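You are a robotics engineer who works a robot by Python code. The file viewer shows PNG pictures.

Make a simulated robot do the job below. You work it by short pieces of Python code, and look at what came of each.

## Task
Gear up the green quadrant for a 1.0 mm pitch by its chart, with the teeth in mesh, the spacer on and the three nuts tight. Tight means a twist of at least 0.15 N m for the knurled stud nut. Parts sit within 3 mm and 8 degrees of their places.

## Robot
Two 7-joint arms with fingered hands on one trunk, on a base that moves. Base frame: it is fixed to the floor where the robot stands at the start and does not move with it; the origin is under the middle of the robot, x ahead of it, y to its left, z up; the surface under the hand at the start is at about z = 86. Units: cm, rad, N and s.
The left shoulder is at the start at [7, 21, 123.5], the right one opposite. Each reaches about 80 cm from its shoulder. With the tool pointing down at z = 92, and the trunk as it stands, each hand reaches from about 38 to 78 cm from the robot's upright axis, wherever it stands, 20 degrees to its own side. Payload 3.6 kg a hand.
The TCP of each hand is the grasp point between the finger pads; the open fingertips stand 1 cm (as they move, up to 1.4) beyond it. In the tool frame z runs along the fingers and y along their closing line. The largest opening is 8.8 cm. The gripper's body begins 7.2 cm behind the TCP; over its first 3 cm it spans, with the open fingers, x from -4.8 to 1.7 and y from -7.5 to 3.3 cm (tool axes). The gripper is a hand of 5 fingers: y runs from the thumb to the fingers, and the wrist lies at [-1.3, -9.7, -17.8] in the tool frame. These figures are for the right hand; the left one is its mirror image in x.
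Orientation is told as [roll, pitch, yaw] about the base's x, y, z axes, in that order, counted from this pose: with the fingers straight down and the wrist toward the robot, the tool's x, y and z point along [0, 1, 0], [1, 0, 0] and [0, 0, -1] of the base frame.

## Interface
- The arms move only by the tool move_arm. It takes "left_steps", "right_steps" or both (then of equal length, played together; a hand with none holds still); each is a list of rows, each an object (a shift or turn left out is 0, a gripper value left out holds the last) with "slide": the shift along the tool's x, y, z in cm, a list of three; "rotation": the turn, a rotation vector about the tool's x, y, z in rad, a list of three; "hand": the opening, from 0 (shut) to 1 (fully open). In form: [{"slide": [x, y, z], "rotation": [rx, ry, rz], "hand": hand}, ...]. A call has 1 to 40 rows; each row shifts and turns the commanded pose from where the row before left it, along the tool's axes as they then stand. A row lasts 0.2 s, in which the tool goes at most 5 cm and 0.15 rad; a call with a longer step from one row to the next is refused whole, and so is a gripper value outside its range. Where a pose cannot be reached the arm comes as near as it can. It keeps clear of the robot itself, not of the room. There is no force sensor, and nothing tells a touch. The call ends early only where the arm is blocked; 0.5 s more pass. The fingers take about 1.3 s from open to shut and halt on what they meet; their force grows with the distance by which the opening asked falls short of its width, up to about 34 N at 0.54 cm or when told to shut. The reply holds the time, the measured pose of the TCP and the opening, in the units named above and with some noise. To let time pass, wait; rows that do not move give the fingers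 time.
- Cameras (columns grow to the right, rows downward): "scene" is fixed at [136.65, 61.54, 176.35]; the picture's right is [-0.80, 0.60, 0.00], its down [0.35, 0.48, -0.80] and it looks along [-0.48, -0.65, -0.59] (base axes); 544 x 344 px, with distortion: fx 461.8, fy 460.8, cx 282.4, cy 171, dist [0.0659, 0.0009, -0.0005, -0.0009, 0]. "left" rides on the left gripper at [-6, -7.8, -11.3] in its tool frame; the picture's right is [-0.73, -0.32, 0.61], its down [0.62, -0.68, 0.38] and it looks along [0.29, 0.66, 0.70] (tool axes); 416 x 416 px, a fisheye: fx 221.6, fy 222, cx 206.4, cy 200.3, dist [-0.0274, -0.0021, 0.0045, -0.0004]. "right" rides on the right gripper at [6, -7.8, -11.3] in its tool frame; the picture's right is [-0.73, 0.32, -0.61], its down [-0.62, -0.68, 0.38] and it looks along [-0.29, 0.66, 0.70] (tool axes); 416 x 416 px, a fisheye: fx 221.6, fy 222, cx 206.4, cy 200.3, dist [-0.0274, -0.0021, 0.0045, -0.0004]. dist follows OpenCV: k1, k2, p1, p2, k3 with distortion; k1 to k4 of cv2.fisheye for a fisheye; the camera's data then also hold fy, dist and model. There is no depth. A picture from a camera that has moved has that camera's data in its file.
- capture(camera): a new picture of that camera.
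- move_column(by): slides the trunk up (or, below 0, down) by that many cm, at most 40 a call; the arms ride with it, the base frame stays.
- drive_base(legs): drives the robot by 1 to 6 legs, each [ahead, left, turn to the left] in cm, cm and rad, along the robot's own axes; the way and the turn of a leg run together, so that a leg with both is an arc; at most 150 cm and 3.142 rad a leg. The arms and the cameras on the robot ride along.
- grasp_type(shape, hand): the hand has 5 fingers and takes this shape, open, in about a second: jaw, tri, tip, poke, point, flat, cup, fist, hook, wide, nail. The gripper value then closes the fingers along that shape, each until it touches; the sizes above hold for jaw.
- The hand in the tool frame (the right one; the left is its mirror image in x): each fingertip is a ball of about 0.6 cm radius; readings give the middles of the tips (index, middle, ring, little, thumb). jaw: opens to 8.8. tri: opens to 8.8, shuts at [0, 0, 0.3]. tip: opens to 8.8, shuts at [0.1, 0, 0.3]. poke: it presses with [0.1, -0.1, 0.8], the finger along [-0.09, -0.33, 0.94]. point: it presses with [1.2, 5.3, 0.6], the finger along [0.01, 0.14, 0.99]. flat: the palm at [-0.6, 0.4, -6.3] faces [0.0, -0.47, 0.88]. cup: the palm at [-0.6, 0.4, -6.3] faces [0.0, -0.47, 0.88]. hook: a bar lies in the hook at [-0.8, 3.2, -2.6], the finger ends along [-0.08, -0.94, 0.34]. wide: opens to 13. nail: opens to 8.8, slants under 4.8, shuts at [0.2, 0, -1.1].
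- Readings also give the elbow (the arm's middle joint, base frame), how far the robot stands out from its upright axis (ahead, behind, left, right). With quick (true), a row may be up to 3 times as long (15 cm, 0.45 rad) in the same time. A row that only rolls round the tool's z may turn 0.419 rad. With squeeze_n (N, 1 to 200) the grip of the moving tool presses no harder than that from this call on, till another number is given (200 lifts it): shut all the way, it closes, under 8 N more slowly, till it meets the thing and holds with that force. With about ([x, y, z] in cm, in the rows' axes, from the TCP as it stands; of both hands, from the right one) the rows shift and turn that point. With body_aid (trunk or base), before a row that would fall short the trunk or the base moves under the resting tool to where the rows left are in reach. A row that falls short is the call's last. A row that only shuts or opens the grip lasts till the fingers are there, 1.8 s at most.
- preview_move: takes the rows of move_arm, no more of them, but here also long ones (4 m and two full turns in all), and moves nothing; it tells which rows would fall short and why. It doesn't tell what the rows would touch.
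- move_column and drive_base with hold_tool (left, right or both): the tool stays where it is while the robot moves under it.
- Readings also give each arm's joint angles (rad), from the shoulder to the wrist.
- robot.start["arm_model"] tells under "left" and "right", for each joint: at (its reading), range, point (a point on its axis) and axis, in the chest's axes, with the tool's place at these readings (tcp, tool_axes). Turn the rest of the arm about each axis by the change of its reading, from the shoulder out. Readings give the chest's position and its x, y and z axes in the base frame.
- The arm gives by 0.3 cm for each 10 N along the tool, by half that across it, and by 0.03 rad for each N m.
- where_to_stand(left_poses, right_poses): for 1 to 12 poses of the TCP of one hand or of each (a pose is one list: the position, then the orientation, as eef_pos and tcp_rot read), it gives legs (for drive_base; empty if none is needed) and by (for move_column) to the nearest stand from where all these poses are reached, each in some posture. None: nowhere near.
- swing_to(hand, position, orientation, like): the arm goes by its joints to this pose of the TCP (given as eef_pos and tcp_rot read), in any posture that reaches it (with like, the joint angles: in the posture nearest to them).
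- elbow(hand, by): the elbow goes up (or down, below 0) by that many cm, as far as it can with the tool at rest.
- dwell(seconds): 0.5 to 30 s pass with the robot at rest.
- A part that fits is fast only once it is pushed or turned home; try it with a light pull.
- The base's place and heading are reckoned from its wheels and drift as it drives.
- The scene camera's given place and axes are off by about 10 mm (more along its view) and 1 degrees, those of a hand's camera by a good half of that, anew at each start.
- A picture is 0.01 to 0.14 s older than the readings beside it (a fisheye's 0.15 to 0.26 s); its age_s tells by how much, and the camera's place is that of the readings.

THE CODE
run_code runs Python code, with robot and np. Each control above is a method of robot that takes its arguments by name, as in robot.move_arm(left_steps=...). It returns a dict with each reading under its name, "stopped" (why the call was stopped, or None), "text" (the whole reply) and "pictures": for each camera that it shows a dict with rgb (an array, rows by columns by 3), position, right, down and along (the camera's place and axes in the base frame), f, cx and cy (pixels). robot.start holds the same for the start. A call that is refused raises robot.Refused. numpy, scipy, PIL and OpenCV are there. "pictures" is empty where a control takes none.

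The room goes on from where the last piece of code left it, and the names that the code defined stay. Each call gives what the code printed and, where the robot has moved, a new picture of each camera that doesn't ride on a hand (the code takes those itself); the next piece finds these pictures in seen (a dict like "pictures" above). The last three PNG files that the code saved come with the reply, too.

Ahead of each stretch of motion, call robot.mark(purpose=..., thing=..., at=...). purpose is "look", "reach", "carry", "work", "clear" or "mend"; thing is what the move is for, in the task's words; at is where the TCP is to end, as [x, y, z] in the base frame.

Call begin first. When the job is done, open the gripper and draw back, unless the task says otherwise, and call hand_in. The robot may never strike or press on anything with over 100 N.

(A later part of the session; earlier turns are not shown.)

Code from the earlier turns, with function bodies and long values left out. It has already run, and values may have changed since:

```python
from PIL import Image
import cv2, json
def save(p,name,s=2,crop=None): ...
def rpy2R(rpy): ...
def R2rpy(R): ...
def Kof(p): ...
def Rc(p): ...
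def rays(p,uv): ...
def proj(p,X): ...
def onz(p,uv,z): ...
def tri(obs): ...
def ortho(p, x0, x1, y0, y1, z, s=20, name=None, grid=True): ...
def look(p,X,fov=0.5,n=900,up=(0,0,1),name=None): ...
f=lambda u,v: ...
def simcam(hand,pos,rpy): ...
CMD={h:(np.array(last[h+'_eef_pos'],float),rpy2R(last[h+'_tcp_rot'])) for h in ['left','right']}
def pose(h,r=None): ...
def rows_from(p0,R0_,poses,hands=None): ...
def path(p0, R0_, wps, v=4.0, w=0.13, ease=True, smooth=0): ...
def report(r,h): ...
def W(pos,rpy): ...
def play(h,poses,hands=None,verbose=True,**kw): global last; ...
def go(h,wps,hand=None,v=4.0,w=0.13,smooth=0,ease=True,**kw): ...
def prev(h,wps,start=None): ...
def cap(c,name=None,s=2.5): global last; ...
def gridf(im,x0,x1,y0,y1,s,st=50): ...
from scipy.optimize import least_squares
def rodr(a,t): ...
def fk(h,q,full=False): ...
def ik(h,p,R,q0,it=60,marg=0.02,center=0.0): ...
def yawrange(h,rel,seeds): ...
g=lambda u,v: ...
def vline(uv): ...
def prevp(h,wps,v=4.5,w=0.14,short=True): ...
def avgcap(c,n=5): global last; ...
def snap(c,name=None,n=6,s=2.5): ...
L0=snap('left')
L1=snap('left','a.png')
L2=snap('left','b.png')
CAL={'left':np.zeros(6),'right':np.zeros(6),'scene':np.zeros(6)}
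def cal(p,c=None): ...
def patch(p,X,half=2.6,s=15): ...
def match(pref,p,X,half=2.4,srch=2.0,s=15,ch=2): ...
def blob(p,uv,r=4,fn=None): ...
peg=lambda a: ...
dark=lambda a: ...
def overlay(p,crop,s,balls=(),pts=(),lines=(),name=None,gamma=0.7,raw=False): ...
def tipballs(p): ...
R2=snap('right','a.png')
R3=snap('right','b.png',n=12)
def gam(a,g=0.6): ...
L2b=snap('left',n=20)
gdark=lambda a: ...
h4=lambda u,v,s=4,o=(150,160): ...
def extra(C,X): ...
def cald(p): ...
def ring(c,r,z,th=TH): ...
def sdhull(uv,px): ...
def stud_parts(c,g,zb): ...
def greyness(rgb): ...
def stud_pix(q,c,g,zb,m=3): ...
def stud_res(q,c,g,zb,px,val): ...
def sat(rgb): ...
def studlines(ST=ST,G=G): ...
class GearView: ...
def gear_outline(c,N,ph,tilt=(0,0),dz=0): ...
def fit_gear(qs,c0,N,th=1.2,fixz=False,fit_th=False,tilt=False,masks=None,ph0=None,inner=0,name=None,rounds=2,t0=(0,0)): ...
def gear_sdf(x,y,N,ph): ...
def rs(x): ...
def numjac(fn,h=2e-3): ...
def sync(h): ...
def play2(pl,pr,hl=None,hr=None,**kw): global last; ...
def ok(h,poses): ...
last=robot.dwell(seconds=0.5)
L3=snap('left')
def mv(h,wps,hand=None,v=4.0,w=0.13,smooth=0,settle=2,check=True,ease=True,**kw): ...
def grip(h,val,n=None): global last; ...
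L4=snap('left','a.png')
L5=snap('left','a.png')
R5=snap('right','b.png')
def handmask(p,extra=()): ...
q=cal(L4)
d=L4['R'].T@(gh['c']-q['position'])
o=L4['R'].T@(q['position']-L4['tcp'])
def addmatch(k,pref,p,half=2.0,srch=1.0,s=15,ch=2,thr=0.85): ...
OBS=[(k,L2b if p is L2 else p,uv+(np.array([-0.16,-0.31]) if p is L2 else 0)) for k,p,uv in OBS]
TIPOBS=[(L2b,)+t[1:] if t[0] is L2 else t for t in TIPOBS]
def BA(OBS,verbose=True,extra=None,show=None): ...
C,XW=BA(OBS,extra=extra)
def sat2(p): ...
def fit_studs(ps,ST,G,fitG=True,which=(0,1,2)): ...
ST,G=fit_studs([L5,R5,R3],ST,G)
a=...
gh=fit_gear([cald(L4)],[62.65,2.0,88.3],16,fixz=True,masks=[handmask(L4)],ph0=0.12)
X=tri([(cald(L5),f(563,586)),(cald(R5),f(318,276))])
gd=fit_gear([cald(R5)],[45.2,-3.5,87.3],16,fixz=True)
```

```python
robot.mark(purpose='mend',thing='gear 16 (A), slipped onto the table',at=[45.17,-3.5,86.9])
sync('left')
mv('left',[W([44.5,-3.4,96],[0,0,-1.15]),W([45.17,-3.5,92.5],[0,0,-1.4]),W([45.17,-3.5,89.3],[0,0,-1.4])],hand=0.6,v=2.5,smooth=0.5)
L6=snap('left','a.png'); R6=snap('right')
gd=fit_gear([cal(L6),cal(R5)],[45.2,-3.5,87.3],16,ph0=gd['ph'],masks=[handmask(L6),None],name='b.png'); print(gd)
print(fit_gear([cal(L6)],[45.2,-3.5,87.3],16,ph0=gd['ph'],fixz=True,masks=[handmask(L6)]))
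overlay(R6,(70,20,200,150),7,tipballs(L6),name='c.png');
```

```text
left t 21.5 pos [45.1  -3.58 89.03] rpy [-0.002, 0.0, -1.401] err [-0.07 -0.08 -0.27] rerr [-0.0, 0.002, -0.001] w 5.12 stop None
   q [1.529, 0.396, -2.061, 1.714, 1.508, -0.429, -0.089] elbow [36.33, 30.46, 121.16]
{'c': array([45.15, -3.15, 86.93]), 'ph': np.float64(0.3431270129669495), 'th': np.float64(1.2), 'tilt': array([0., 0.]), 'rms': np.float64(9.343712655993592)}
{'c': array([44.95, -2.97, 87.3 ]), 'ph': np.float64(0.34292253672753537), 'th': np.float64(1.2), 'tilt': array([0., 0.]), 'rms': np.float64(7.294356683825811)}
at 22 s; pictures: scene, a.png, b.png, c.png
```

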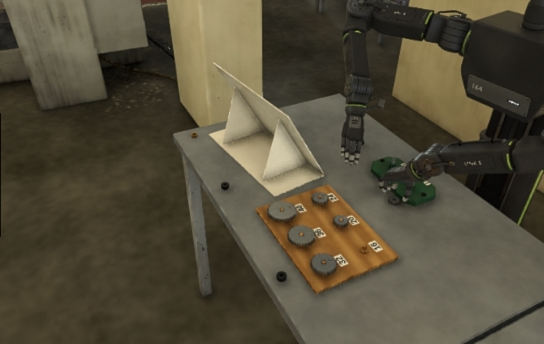

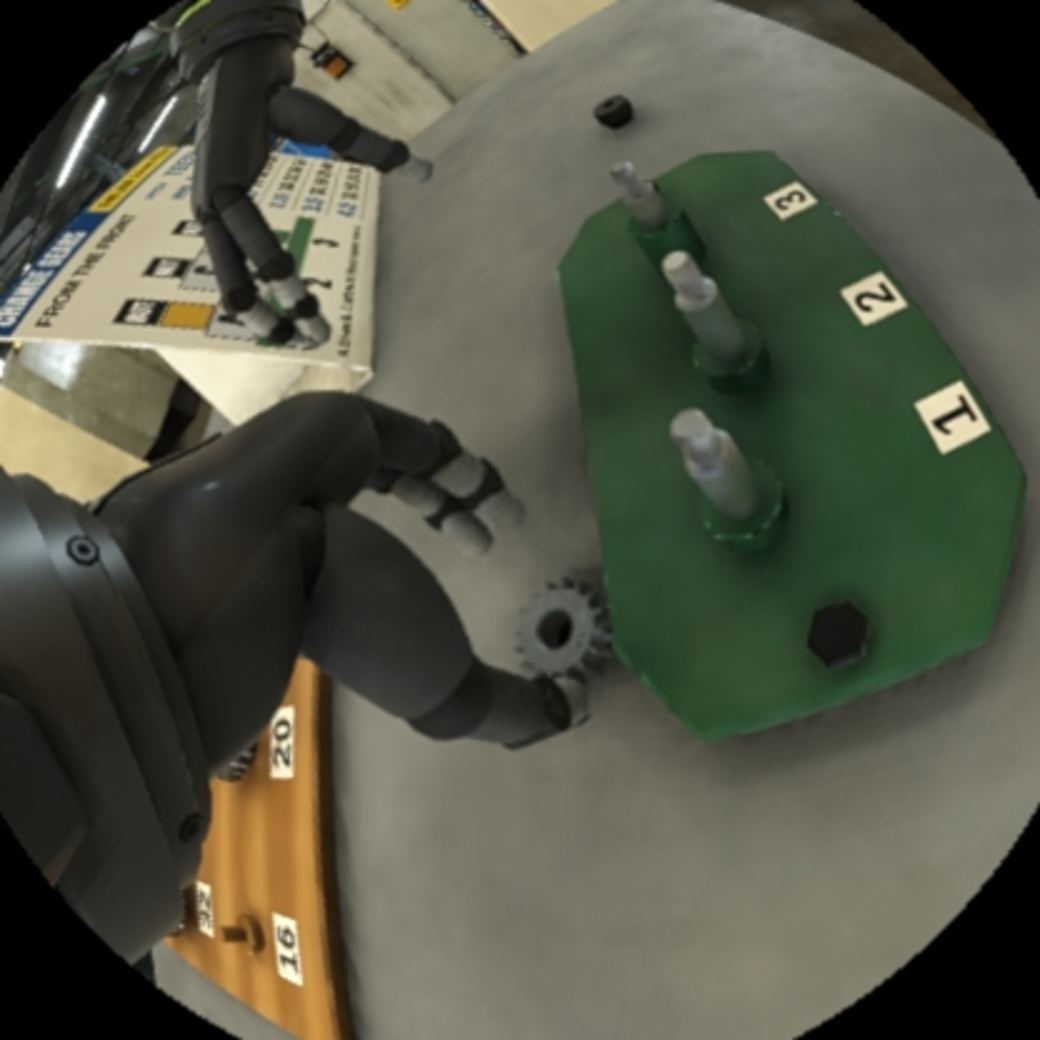

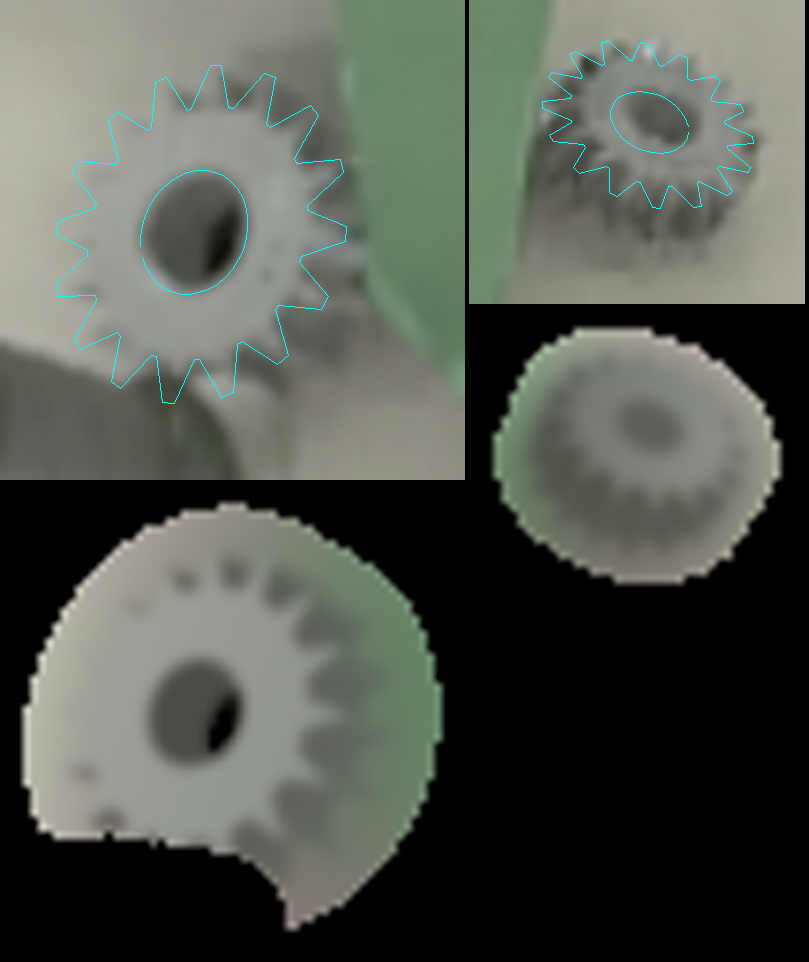

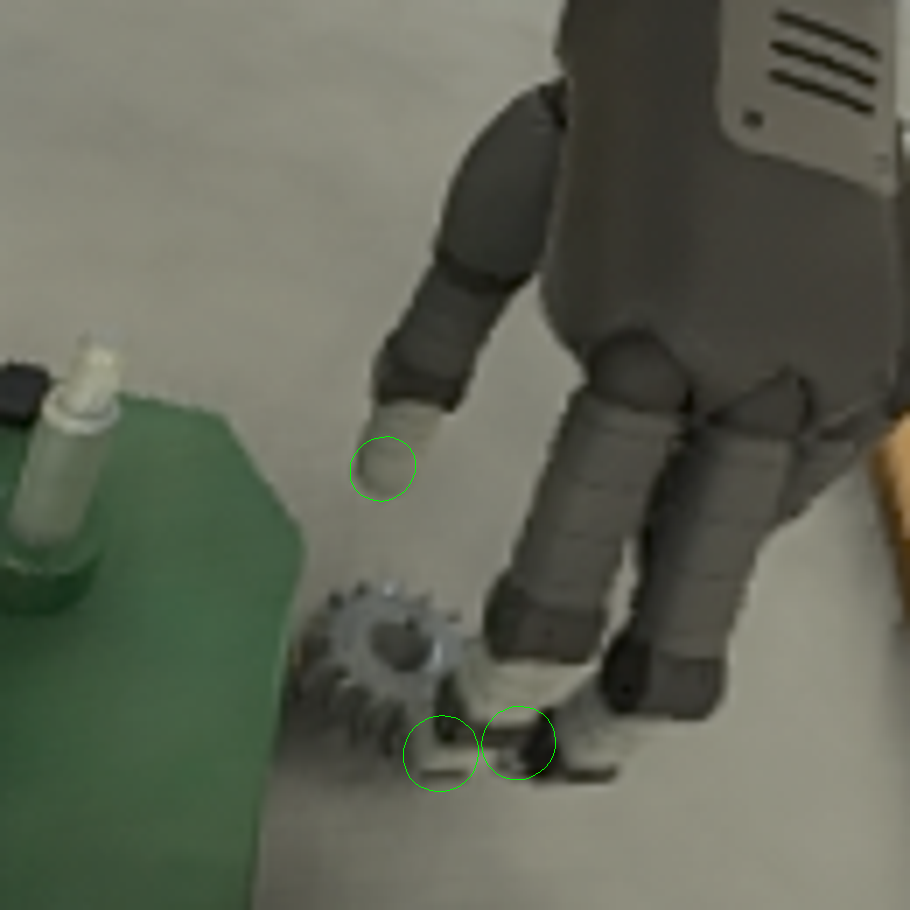

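```python
for k in ('q1','q2'): addmatch(k,R3,L6,1.3,1,25,0)
addmatch('l16',L1,L6); addmatch('l20',L1,L6,1.6)
OBS.append(('bL',L6,blob(L6,f(837,634),16,gdark))); OBS.append(('nN',L6,blob(L6,f(614,111),10,dark)))
print()
C,XW=BA(OBS,extra=extra); CAL.update(C); print(extra(C,XW)*1.5)
ST,G=fit_studs([L5,L6,R5,R3],ST,G); print(ST,G)
print('L6 only',fit_studs([L6],ST,G,False,which=(0,1))[0])
def bore_c(p,uv,r): 
    return blob(p,uv,r,lambda a:-np.maximum(a.sum(-1),np.percentile(a.sum(-1),30)))
o=[(cald(L6),bore_c(L6,f(556,629),11)),(cald(R5),bore_c(R5,f(318,276),7)),(cald(L5),f(563,586))]
print(tri(o[:2]),tri(o))
gd=fit_gear([cald(L6),cald(R5)],[45.2,-3.2,87.0],16,ph0=gd['ph'],masks=[handmask(L6),None],fit_th=True); print(gd)
overlay(cald(L6),(230,50,350,280),4.3,lines=studlines(ST,G),raw=True,name='a.png');
```

```text
q1 16 [379.98 165.41] 0.98 | q2 16 [348.85 118.38] 0.98 | l16 16 [114.3  379.18] 0.97 | l20 16 [112.3  296.59] 0.94 | 
left [ 0.04 -0.09 -0.85] [-7.6  4.3  3.6] sd [0.06 0.06 0.1 ] [2.1 2.1 1.7]
right [-0.13  0.16 -0.57] [-6.4  0.8  3.3] sd [0.07 0.08 0.1 ] [2.4 1.8 1.7]
scene [1.14 0.41 1.23] [ -4.8   2.8 -20.4] sd [0.43 0.45 0.38] [3.7 3.4 3.5]
left 3 13 rms 0.08 [-0.02 -0.04  0.13] [ 1.1 -1.7  2.2]
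left 0 14 rms 0.18 [ 0.01 -0.01  0.01] [ 1.6  0.6 -0.6]
right -1 14 rms 0.14 [-0.02 -0.01  0.01] [ 0.4 -0.8  0.2]
scene 2 15 rms 0.21 [0. 0. 0.] [-0.   0.  -0.2]
left 7 9 rms 0.17 [0.01 0.01 0.01] [-3.9 -0.3 -2.2]
right 1 11 rms 0.12 [ 0.01 -0.   -0.  ] [ 0.6 -0.1  0.1]
right 5 12 rms 0.12 [-0.07  0.04  0.02] [-6.1  4.5  7.2]
right 6 5 rms 0.17 [-0.14  0.04 -0.12] [-0.7  3.  -0.5]
left 11 7 rms 0.1 [ 0.01 -0.01 -0.01] [1.4 0.9 0.6]
left 13 4 rms 0.1 [-0.05  0.03  0.04] [-1.4 -2.3 -0.3]
left 14 7 rms 0.15 [ 0.03  0.02 -0.  ] [-0.2  4.3  1.8]
right 15 7 rms 0.16 [-0.01  0.03 -0.01] [-1.6 -0.6 -0.6]
left 16 6 rms 0.19 [-0.06 -0.03 -0.07] [ 0.8 -4.6  0.6]
bL [37.62  0.92 88.1 ] [0.05 0.05 0.11]
bR [ 34.91 -18.46  87.95] [0.06 0.06 0.13]
l16 [63.77  7.32 87.06] [0.08 0.06 0.12]
l20 [61.83 -3.56 87.06] [0.07 0.05 0.11]
l24 [ 59.86 -14.4   87.1 ] [0.07 0.06 0.11]
l32 [74.59  5.8  87.08] [0.09 0.08 0.12]
l36 [72.63 -5.06 87.1 ] [0.08 0.07 0.12]
l40 [ 70.77 -15.98  87.09] [0.08 0.07 0.12]
nFL [89.97  1.35 86.84] [0.14 0.11 0.15]
nFR [ 83.11 -37.57  86.48] [0.15 0.18 0.17]
nN [ 31.42 -32.14  86.43] [0.07 0.08 0.15]
p20 [65.81 -4.08 89.12] [0.08 0.06 0.12]
p24 [ 64.31 -14.99  89.04] [0.08 0.07 0.12]
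p32 [79.8   5.11 89.05] [0.12 0.09 0.14]
p36 [78.28 -5.81 89.03] [0.11 0.08 0.13]
p40 [ 76.74 -16.72  89.02] [0.11 0.09 0.13]
q1 [32.14 -2.32 87.86] [0.05 0.05 0.11]
q2 [31.48 -6.89 87.83] [0.05 0.05 0.11]
[ 1.61  0.2   2.25  0.16  1.2  -0.96  1.38 -0.62  1.18 -0.63  1.96 -2.85]
[[ 38.31  -3.14]
 [ 36.44  -7.59]
 [ 35.62 -13.57]] [ 0.57  0.44 91.51 92.48 89.09 90.09]
L6 only [[ 38.29  -3.11]
 [ 36.43  -7.53]
 [ 35.62 -13.57]]
(array([45.24, -3.17, 87.02]), [array([-0.2,  0. ]), array([-0.1,  0. ])]) (array([45.19, -3.24, 86.98]), [array([ 0.5, -0.8]), array([-0.5,  0.6]), array([-1.3,  0.2])])
{'c': array([45.31, -3.23, 86.94]), 'ph': np.float64(0.3447289640735291), 'th': np.float64(1.256318547015491), 'tilt': array([0., 0.]), 'rms': np.float64(8.093625805350134)}
at 22 s; pictures: a.png
```

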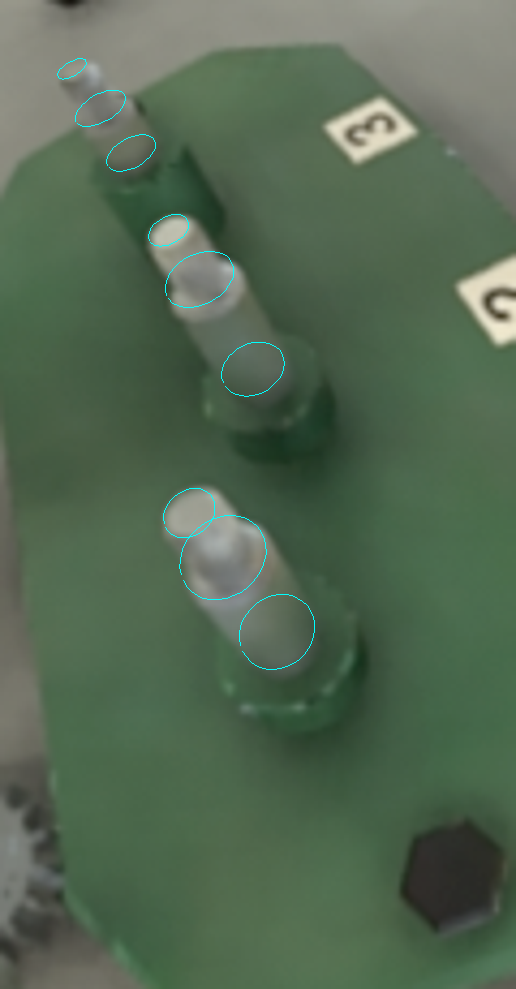

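```python
sync('left')
mv('left',[W([45.15,-3.15,88.3],[0,0,-1.4]),W([45.15,-3.15,86.72],[0,0,-1.4])],v=0.8,settle=0)
grip('left',0,12)
L7=snap('left'); R7=snap('right')
def inhand(p,N,z=None,name=None,tilt=False,c0=None,ph0=None,inner=0,masks=None):
    c0=p['tcp']+p['R']@np.array([0,0,-0.3] if c0 is None else c0)
    if z is not None: c0[2]=z
    g=fit_gear([cal(p)],c0,N,fixz=True,masks=[handmask(p)],name=name,tilt=tilt,ph0=ph0,inner=inner)
    g['tool']=p['R'].T@(g['c']-p['tcp']); return g
print(inhand(L7,16,87.05))
a=[overlay(L7,(170,190,260,290),6,tipballs(L7)),overlay(R7,(90,65,180,165),6,tipballs(L7))]
Image.fromarray(np.hstack(a)).save('a.png')
```

```text
left t 22.8 pos [45.21 -3.34 87.02] rpy [-0.002, -0.002, -1.401] err [ 0.06 -0.19  0.3 ] rerr [-0.002, 0.002, -0.001] w 5.11 stop None
   q [1.478, 0.389, -2.066, 1.669, 1.503, -0.408, -0.126] elbow [36.14, 30.47, 119.45]
left t 23.8 pos [45.23 -3.35 87.07] rpy [-0.002, -0.002, -1.401] err [ 0.08 -0.2   0.35] rerr [-0.002, 0.002, -0.001] w 3.12 stop None
   q [1.478, 0.389, -2.065, 1.667, 1.506, -0.41, -0.127] elbow [36.14, 30.47, 119.45]
   tips [[-0.69, 2.11, 0.44], [0.73, 2.04, 0.19], [-0.01, -2.53, 0.37]]
{'c': array([45.33, -3.4 , 87.05]), 'ph': np.float64(0.3417946299612893), 'th': np.float64(1.2), 'tilt': array([0., 0.]), 'rms': np.float64(11.120097414776705), 'tool': array([0.09, 0.06, 0.02])}
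at 24 s; pictures: scene, a.png
```

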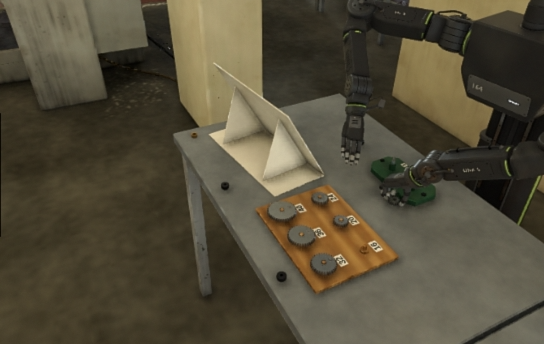

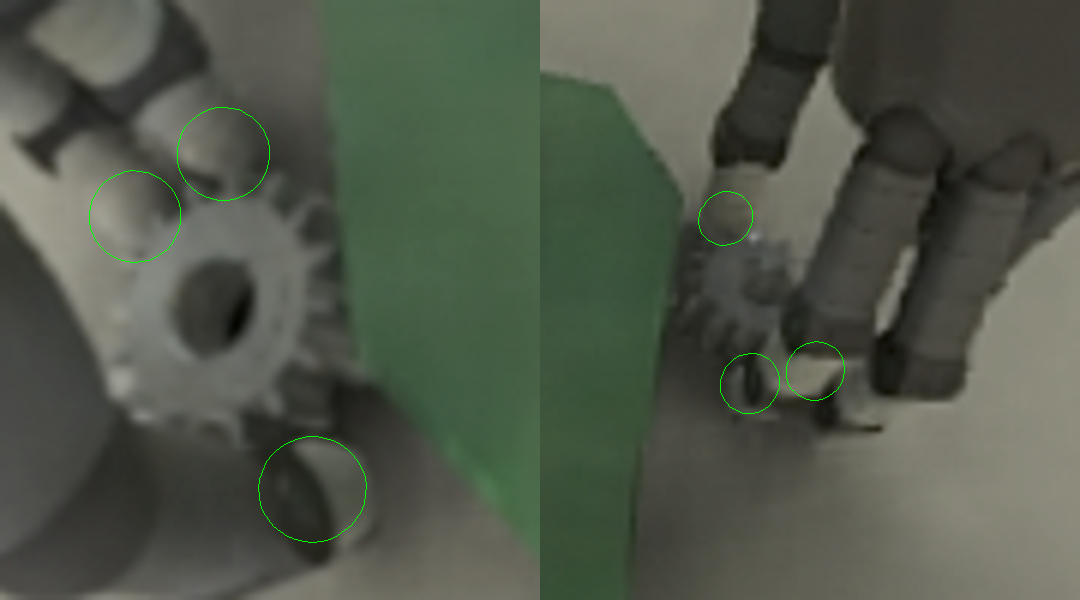

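```python
p0=CMD['left'][0].copy()
mv('left',[W([p0[0],p0[1],88.6],[0,0,-1.4])],v=0.8)
print(np.array(last['left_fingertips'])[[0,1,4]].tolist())
L8=snap('left'); R8=snap('right')
last=robot.dwell(seconds=1.0); print(np.array(last['left_fingertips'])[[0,1,4]].tolist())
L9=snap('left'); R9=snap('right')
for p in (L7,L8,L9): print(bore_c(p,h4(215,305,6,(170,190)),11))
a=[overlay(p,(170,190,260,290),5,tipballs(p)) for p in (L7,L8,L9)]; b=[overlay(p,(90,55,180,155),5,tipballs(pl_)) for p,pl_ in ((R7,L7),(R8,L8),(R9,L9))]
Image.fromarray(np.vstack([np.hstack(a),np.hstack(b)])).save('a.png')
```

```text
left t 25.2 pos [45.11 -3.36 88.64] rpy [-0.002, 0.0, -1.401] err [-0.04 -0.21  0.04] rerr [-0.0, 0.002, -0.001] w 2.48 stop None
   q [1.529, 0.398, -2.07, 1.709, 1.518, -0.421, -0.101] elbow [36.28, 30.66, 120.72]
[[-0.77, 1.62, 0.41], [0.66, 1.64, 0.24], [-0.04, -2.14, 0.32]]
[[-0.77, 1.62, 0.41], [0.66, 1.64, 0.24], [-0.04, -2.14, 0.32]]
[206.54 241.32]
[206.6  241.36]
[205.78 241.02]
at 26 s; pictures: scene, a.png
```

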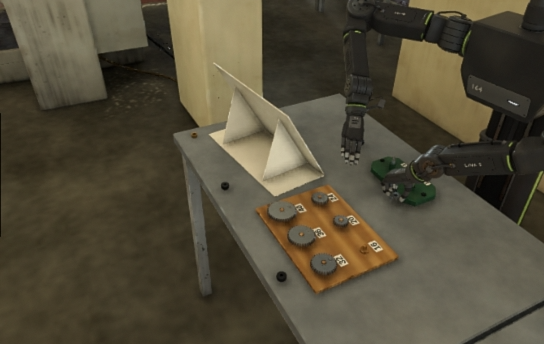

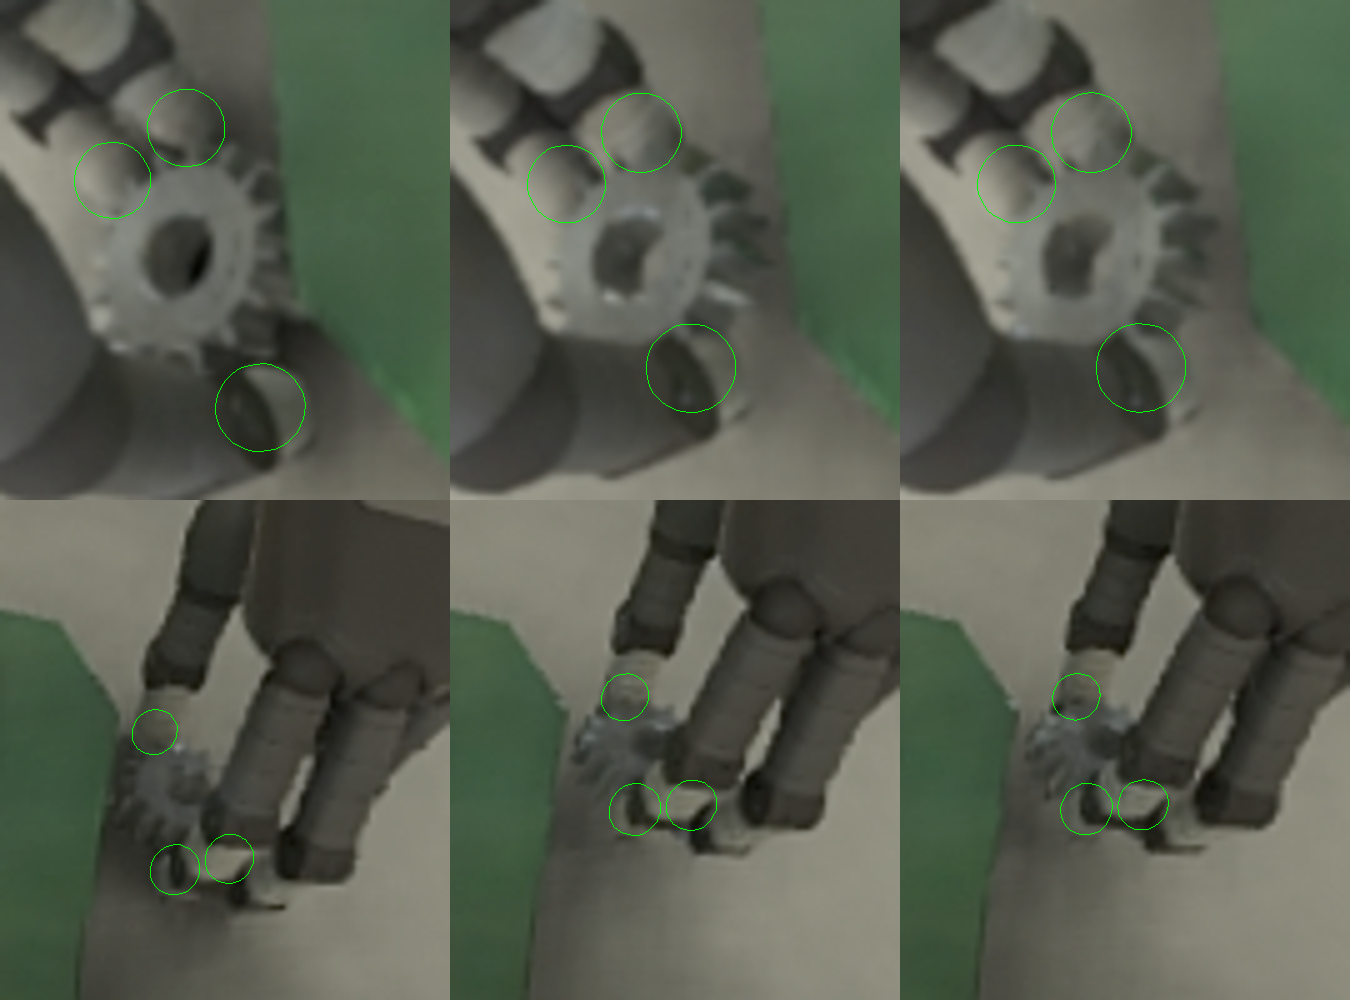

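```python
def handmask2(p,ph):
    # mask in view p of the fingers of the hand as in view ph
    q=cal(p); m=np.zeros((416,416),np.uint8)
    for i,chain in ((0,[[0,0,0],[0,1.7,-0.9],[0,2.6,-2.6],[0,2.0,-6]]),(1,[[0,0,0],[0,1.7,-0.9],[0.3,2.6,-2.6],[0.5,2.0,-6]]),(4,[[0,0,0],[0,-0.5,-1.5],[0,-0.9,-3.0]])):
        t=ph['tips'][i]; ch=np.array(chain,float)
        for k in range(len(ch)-1):
            for a in np.linspace(0,1,5):
                X=ph['tcp']+ph['R']@(t+ch[k]*(1-a)+ch[k+1]*a); uv=proj(q,X)[0]; r=(0.66+0.2*(k+a))/np.linalg.norm(X-q['position'])*222
                cv2.circle(m,(int(round(uv[0])),int(round(uv[1]))),int(round(r)),1,-1)
    return m>0
X=tri([(cal(L9),h4(178,257,5,(170,190))),(cald(dict(R9,d=R5['d'])),h4(206,245,5,(90,55)))]); print(X,L9['R'].T@(X[0]-L9['tcp']))
R9['d']=R5['d']
g=fit_gear([cal(L9),cald(R9)],X[0],16,tilt=True,masks=[handmask2(L9,L9),handmask2(R9,L9)],name='a.png'); print(g,L9['R'].T@(g['c']-L9['tcp']))
overlay(L9,(175,200,250,280),12,name='b.png',gamma=0.6);
```

```text
(array([45.23, -3.17, 88.47]), [array([-0.1,  0. ]), array([-0.1,  0. ])]) [ 0.13 -0.17  0.18]
{'c': array([45.16, -3.16, 88.56]), 'ph': np.float64(0.3467141214142279), 'th': np.float64(1.2), 'tilt': array([-0.08, -0.03]), 'rms': np.float64(11.233601938462801)} [ 0.07 -0.2   0.09]
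at 26 s; pictures: a.png, b.png
```

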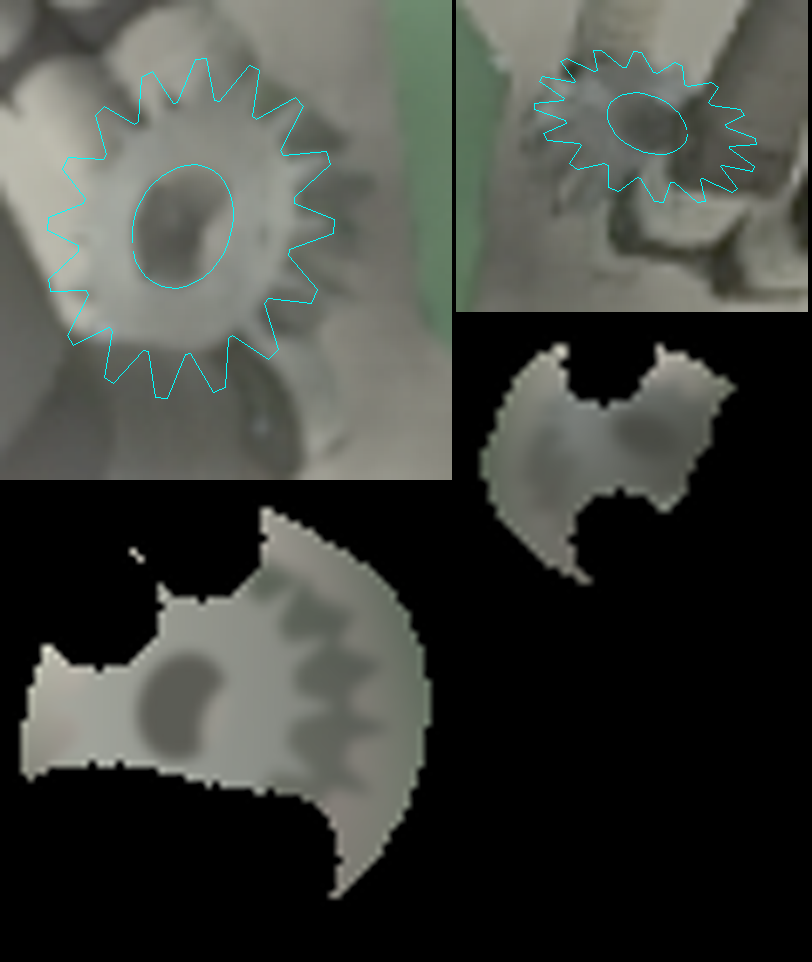

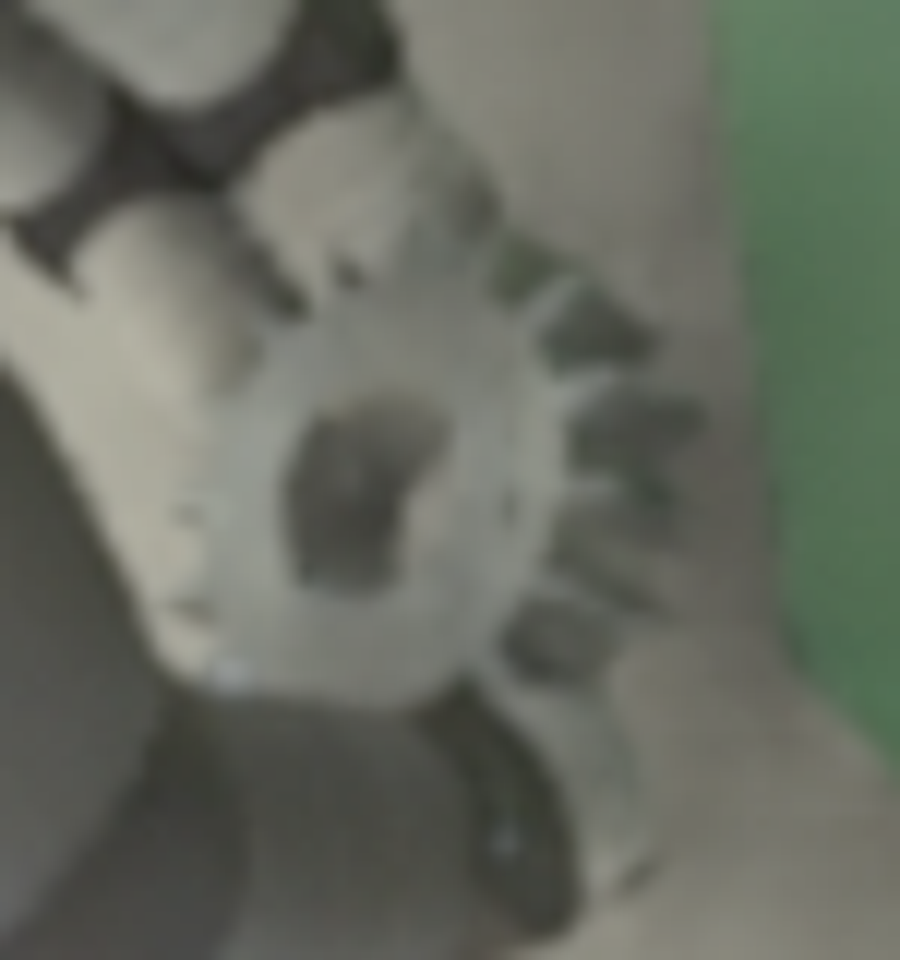

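```python
robot.mark(purpose='carry',thing='gear 16 (A) to stud 1',at=[38.31,-3.14,89.9])
p0=CMD['left'][0].copy()
mv('left',[W([p0[0],p0[1],89.6],[0,0,-1.35]),W([p0[0],p0[1],91.0],[0,0,-0.6])],v=1.2,w=0.11)
print(np.array(last['left_fingertips'])[[0,1,4]].tolist())
L10=snap('left'); R10=snap('right',n=12); R10['d']=R5['d']
a=[overlay(L10,(170,190,260,290),8,tipballs(L10)),overlay(R10,(95,35,185,135),8,tipballs(L10),gamma=0.55)]
Image.fromarray(np.hstack(a)).save('a.png')
Image.fromarray(gam(look(cald(R10),L10['tcp']+[0,0,1],0.42,n=900),0.55)).save('b.png')
```

```text
left t 28.8 pos [45.23 -3.28 91.15] rpy [-0.004, 0.003, -0.599] err [ 0.08 -0.13  0.15] rerr [-0.002, 0.005, 0.001] w 2.47 stop None
   q [1.363, 0.438, -1.82, 1.962, 0.639, -1.035, 1.229] elbow [35.02, 31.42, 116.51]
[[-0.77, 1.62, 0.41], [0.66, 1.64, 0.24], [-0.01, -2.21, 0.18]]
at 29 s; pictures: scene, a.png, b.png
```

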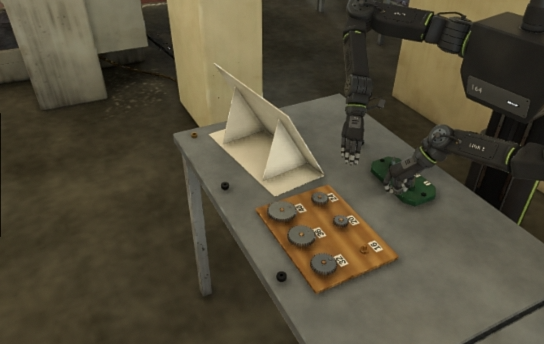

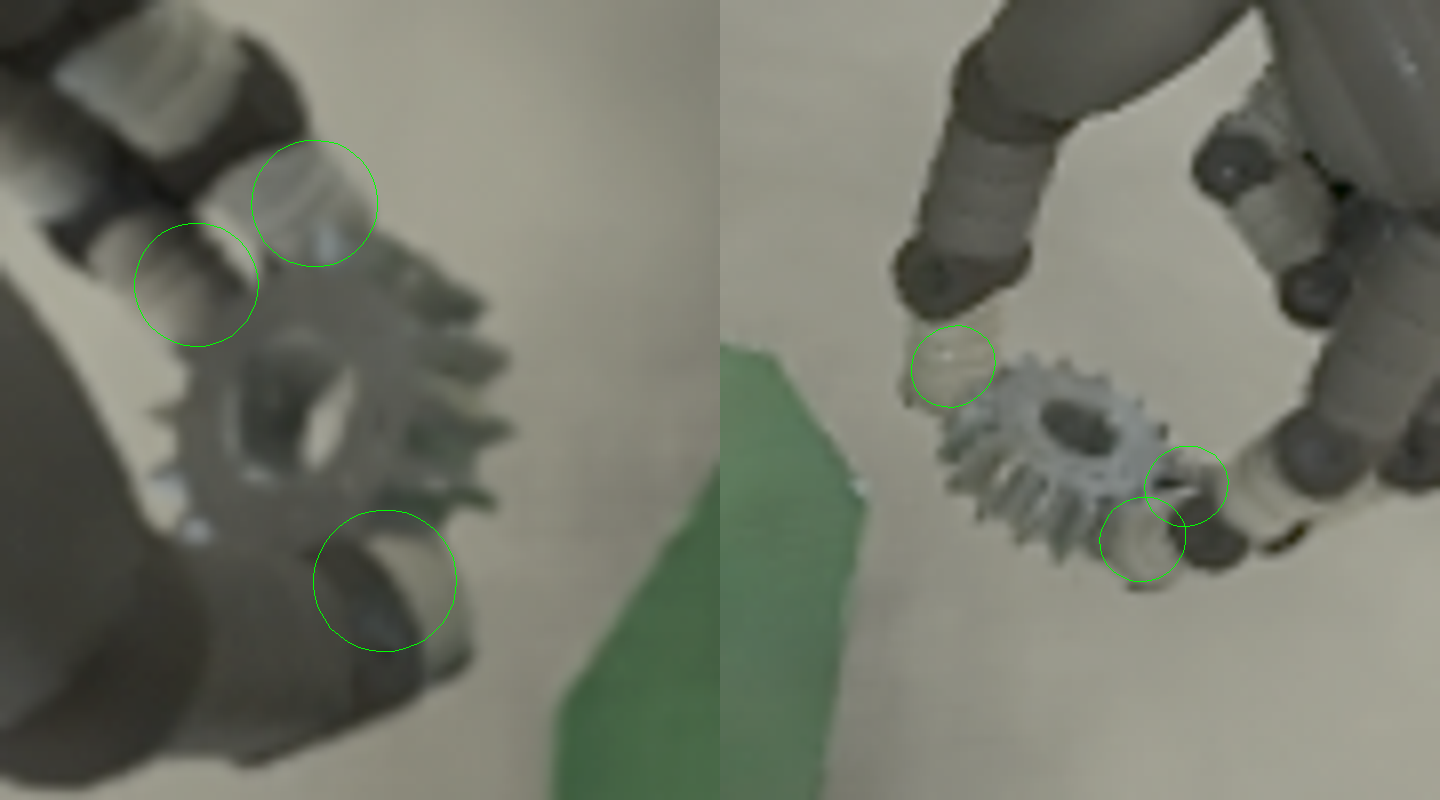

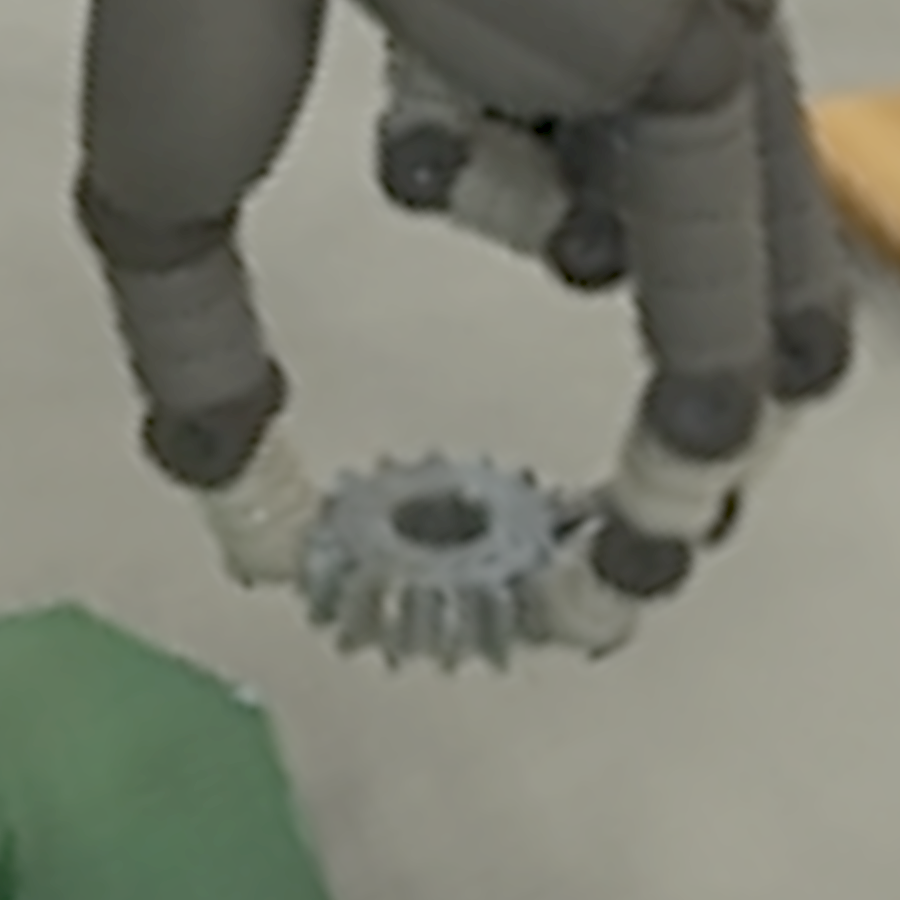

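```python
X=tri([(cal(L10),h4(296,408,8,(170,190))),(cald(R10),h4(1079-720,426,8,(95,35)))]); print(X,L10['R'].T@(X[0]-L10['tcp']))
g=fit_gear([cal(L10),cald(R10)],X[0],16,tilt=True,masks=[handmask2(L10,L10),handmask2(R10,L10)],name='a.png'); gt=L10['R'].T@(g['c']-L10['tcp']); print(g,gt)
```

```text
(array([45.19, -3.01, 90.95]), [array([-0.8, -0.3]), array([-0.5,  0.2])]) [ 0.2  -0.18  0.2 ]
{'c': array([45.22, -2.98, 90.93]), 'ph': np.float64(0.3627931294412792), 'th': np.float64(1.2), 'tilt': array([-0.03, -0.01]), 'rms': np.float64(9.901767505996458)} [ 0.24 -0.17  0.22]
at 29 s; pictures: a.png
```

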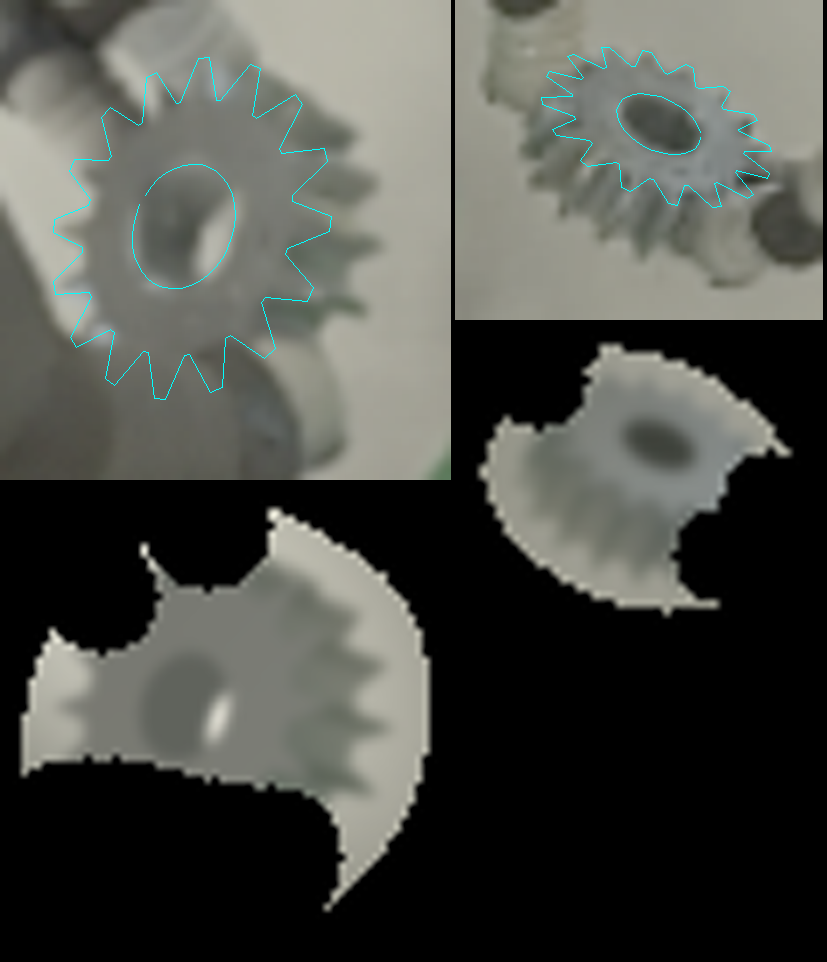

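```python
gt=np.array([0.15,-0.22,0.15])
Rg=rpy2R([0,0,-0.6]); tgt=np.array([ST[0][0],ST[0][1],94.3])-Rg@gt
sync('left'); p0=CMD['left'][0].copy()
mv('left',[W([p0[0]-0.8,p0[1],94.9],[0,0,-0.6]),W([tgt[0]+1,tgt[1],95.0],[0,0,-0.6]),W(tgt,[0,0,-0.6])],v=1.8,smooth=0.6)
print(np.array(last['left_fingertips'])[[0,1,4]].tolist())
L11=snap('left','a.png'); R11=snap('right',n=12); R11['d']=R5['d']
Image.fromarray(gam(look(cald(R11),L11['tcp']+[0,0,-1.5],0.45,n=900),0.55)).save('b.png')
```

```text
left t 30.7 pos [38.16 -3.35 94.31] rpy [0.006, 0.002, -0.597] err [-0.25  0.03 -0.14] rerr [0.006, -0.002, 0.003] w 2.45 stop None
   q [1.377, 0.442, -1.813, 2.222, 0.588, -1.253, 1.381] elbow [35.11, 31.73, 117.65]
[[-0.77, 1.62, 0.41], [0.66, 1.64, 0.24], [0.03, -2.17, 0.22]]
at 31 s; pictures: scene, a.png, b.png
```

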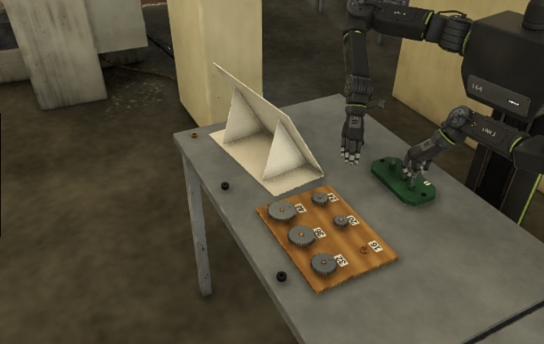

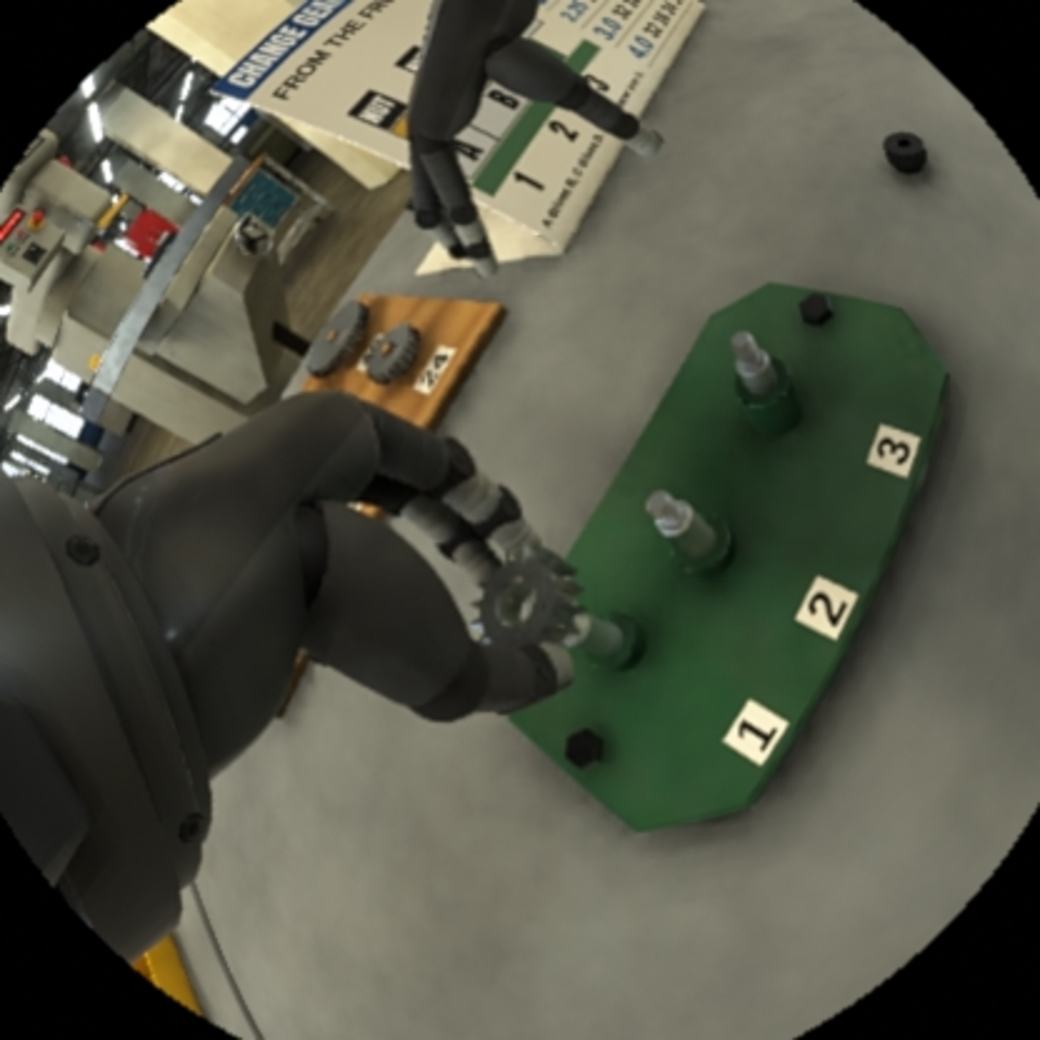

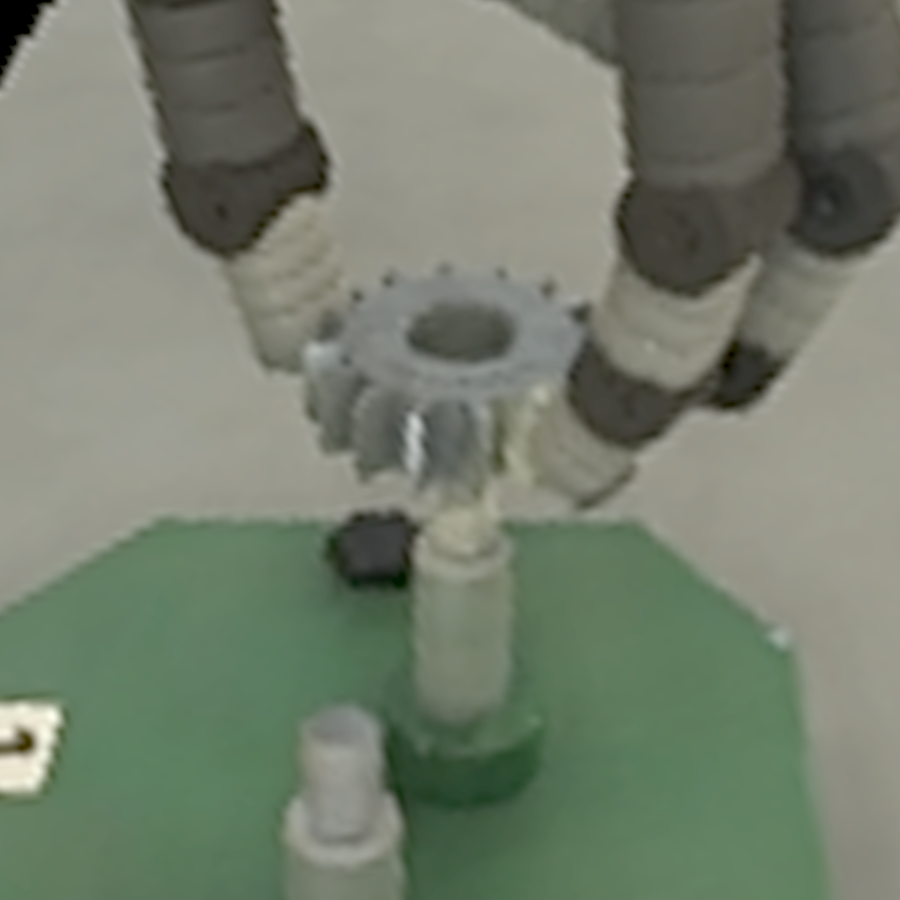

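```python
XW['q3']=onz(cald(L5),[f(916,478)],87.85)[0]
QREF={k:(L5,onz(cald(L5),proj(cald(L5),XW[k]),XW[k][2])[0]) for k in ('q1','q2','q3')}
def refine(p,labels=('q1','q2','q3'),bolts=('bL','bR'),studs=(),d0=None,sig=(0.15,0.004),srch=0.8,verbose=True,ref=None):
    d=np.zeros(6) if d0 is None else np.array(d0,float)
    for it in range(2):
        q=cal(p,CAL[p['name']]+d); X=[];U=[];Wt=[];info=[]
        for k in labels:
            pr,Xk=QREF[k]; u0=proj(q,Xk)[0]
            if not(10<u0[0]<405 and 10<u0[1]<405): continue
            uv,sc=match(cald(pr),q,Xk,half=1.3,srch=srch if it==0 else 0.5,s=25,ch=0)
            if sc>0.88: X.append(Xk);U.append(uv);Wt.append(0.15);info.append(k)
        for k in bolts:
            u0=proj(q,XW[k])[0]; r=0.95/np.linalg.norm(XW[k]-q['position'])*222
            if not(r+4<u0[0]<411-r and r+4<u0[1]<411-r): continue
            X.append(XW[k]);U.append(blob(p,u0,int(round(r)),gdark));Wt.append(0.4);info.append(k)
        X=np.array(X);U=np.array(U);Wt=np.array(Wt)
        sv=sat2(p); data=[]
        for i in studs:
            px=stud_pix(q,ST[i],G[:4],G[4] if i<2 else G[5],2.5); data.append((i,px,sv[px[:,1],px[:,0]]))
        def fn(dd):
            q=cal(p,CAL[p['name']]+dd*[1,1,1,.05,.05,.05])
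            r=[((proj(q,X)-U)/Wt[:,None]).ravel(),dd[:3]/sig[0],dd[3:]*.05/sig[1]]
            r+=[stud_res(q,ST[i],G[:4],G[4] if i<2 else G[5],px,v)*2 for i,px,v in data]
            return np.concatenate(r)
        s=least_squares(fn,d/[1,1,1,.05,.05,.05],jac=numjac(fn),loss='soft_l1',f_scale=1.5); d=s.x*[1,1,1,.05,.05,.05]
    p['d']=d
    if verbose: print('refine',p['name'],info,d[:3],(d[3:]*1000).round(1),'res',(proj(cald(p),X)-U).round(1).tolist())
    return cald(p)
qL=refine(L11,studs=(1,2)); qR=refine(R11,labels=('q1','q2'),bolts=('bR',),studs=(1,2),d0=R5['d'])
X=tri([(qL,h4(296,408,8,(170,190))),(qR,proj(cald(R11),[38.2,-3.1,94.15])[0])])
g=fit_gear([qL,qR],L11['tcp']+L11['R']@gt,16,tilt=True,masks=[handmask2(L11,L11),handmask2(R11,L11)],name='a.png'); print(g,'off',g['c'][:2]-ST[0],L11['R'].T@(g['c']-L11['tcp']))
ax=[np.array([[ST[0][0],ST[0][1],z] for z in (88.8,96)])]
a=[overlay(qL,(180,205,270,285),8,lines=ax+studlines(ST,G)[:3],raw=True),overlay(qR,(55,30,135,110),8,lines=ax+studlines(ST,G)[:3],raw=True)]
Image.fromarray(np.hstack(a)).save('b.png')
```

```text
refine left ['q1', 'q2', 'q3', 'bL', 'bR'] [-0.12 -0.07  0.24] [ 2.6 -1.8 -0.3] res [[-0.2, 0.1], [-0.1, -0.1], [0.0, -0.3], [0.1, -0.0], [0.0, 0.1]]
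refine right ['q1', 'q2', 'bR'] [-0.03  0.03 -0.13] [ 0.8  4.6 -4.1] res [[0.1, -0.0], [0.0, 0.1], [-0.4, 0.0]]
{'c': array([38.22, -3.3 , 94.43]), 'ph': np.float64(0.0069395548105288226), 'th': np.float64(1.2), 'tilt': array([ 0.02, -0.02]), 'rms': np.float64(13.86614069617266)} off [-0.09 -0.17] [ 0.07  0.02 -0.12]
at 31 s; pictures: a.png, b.png
```

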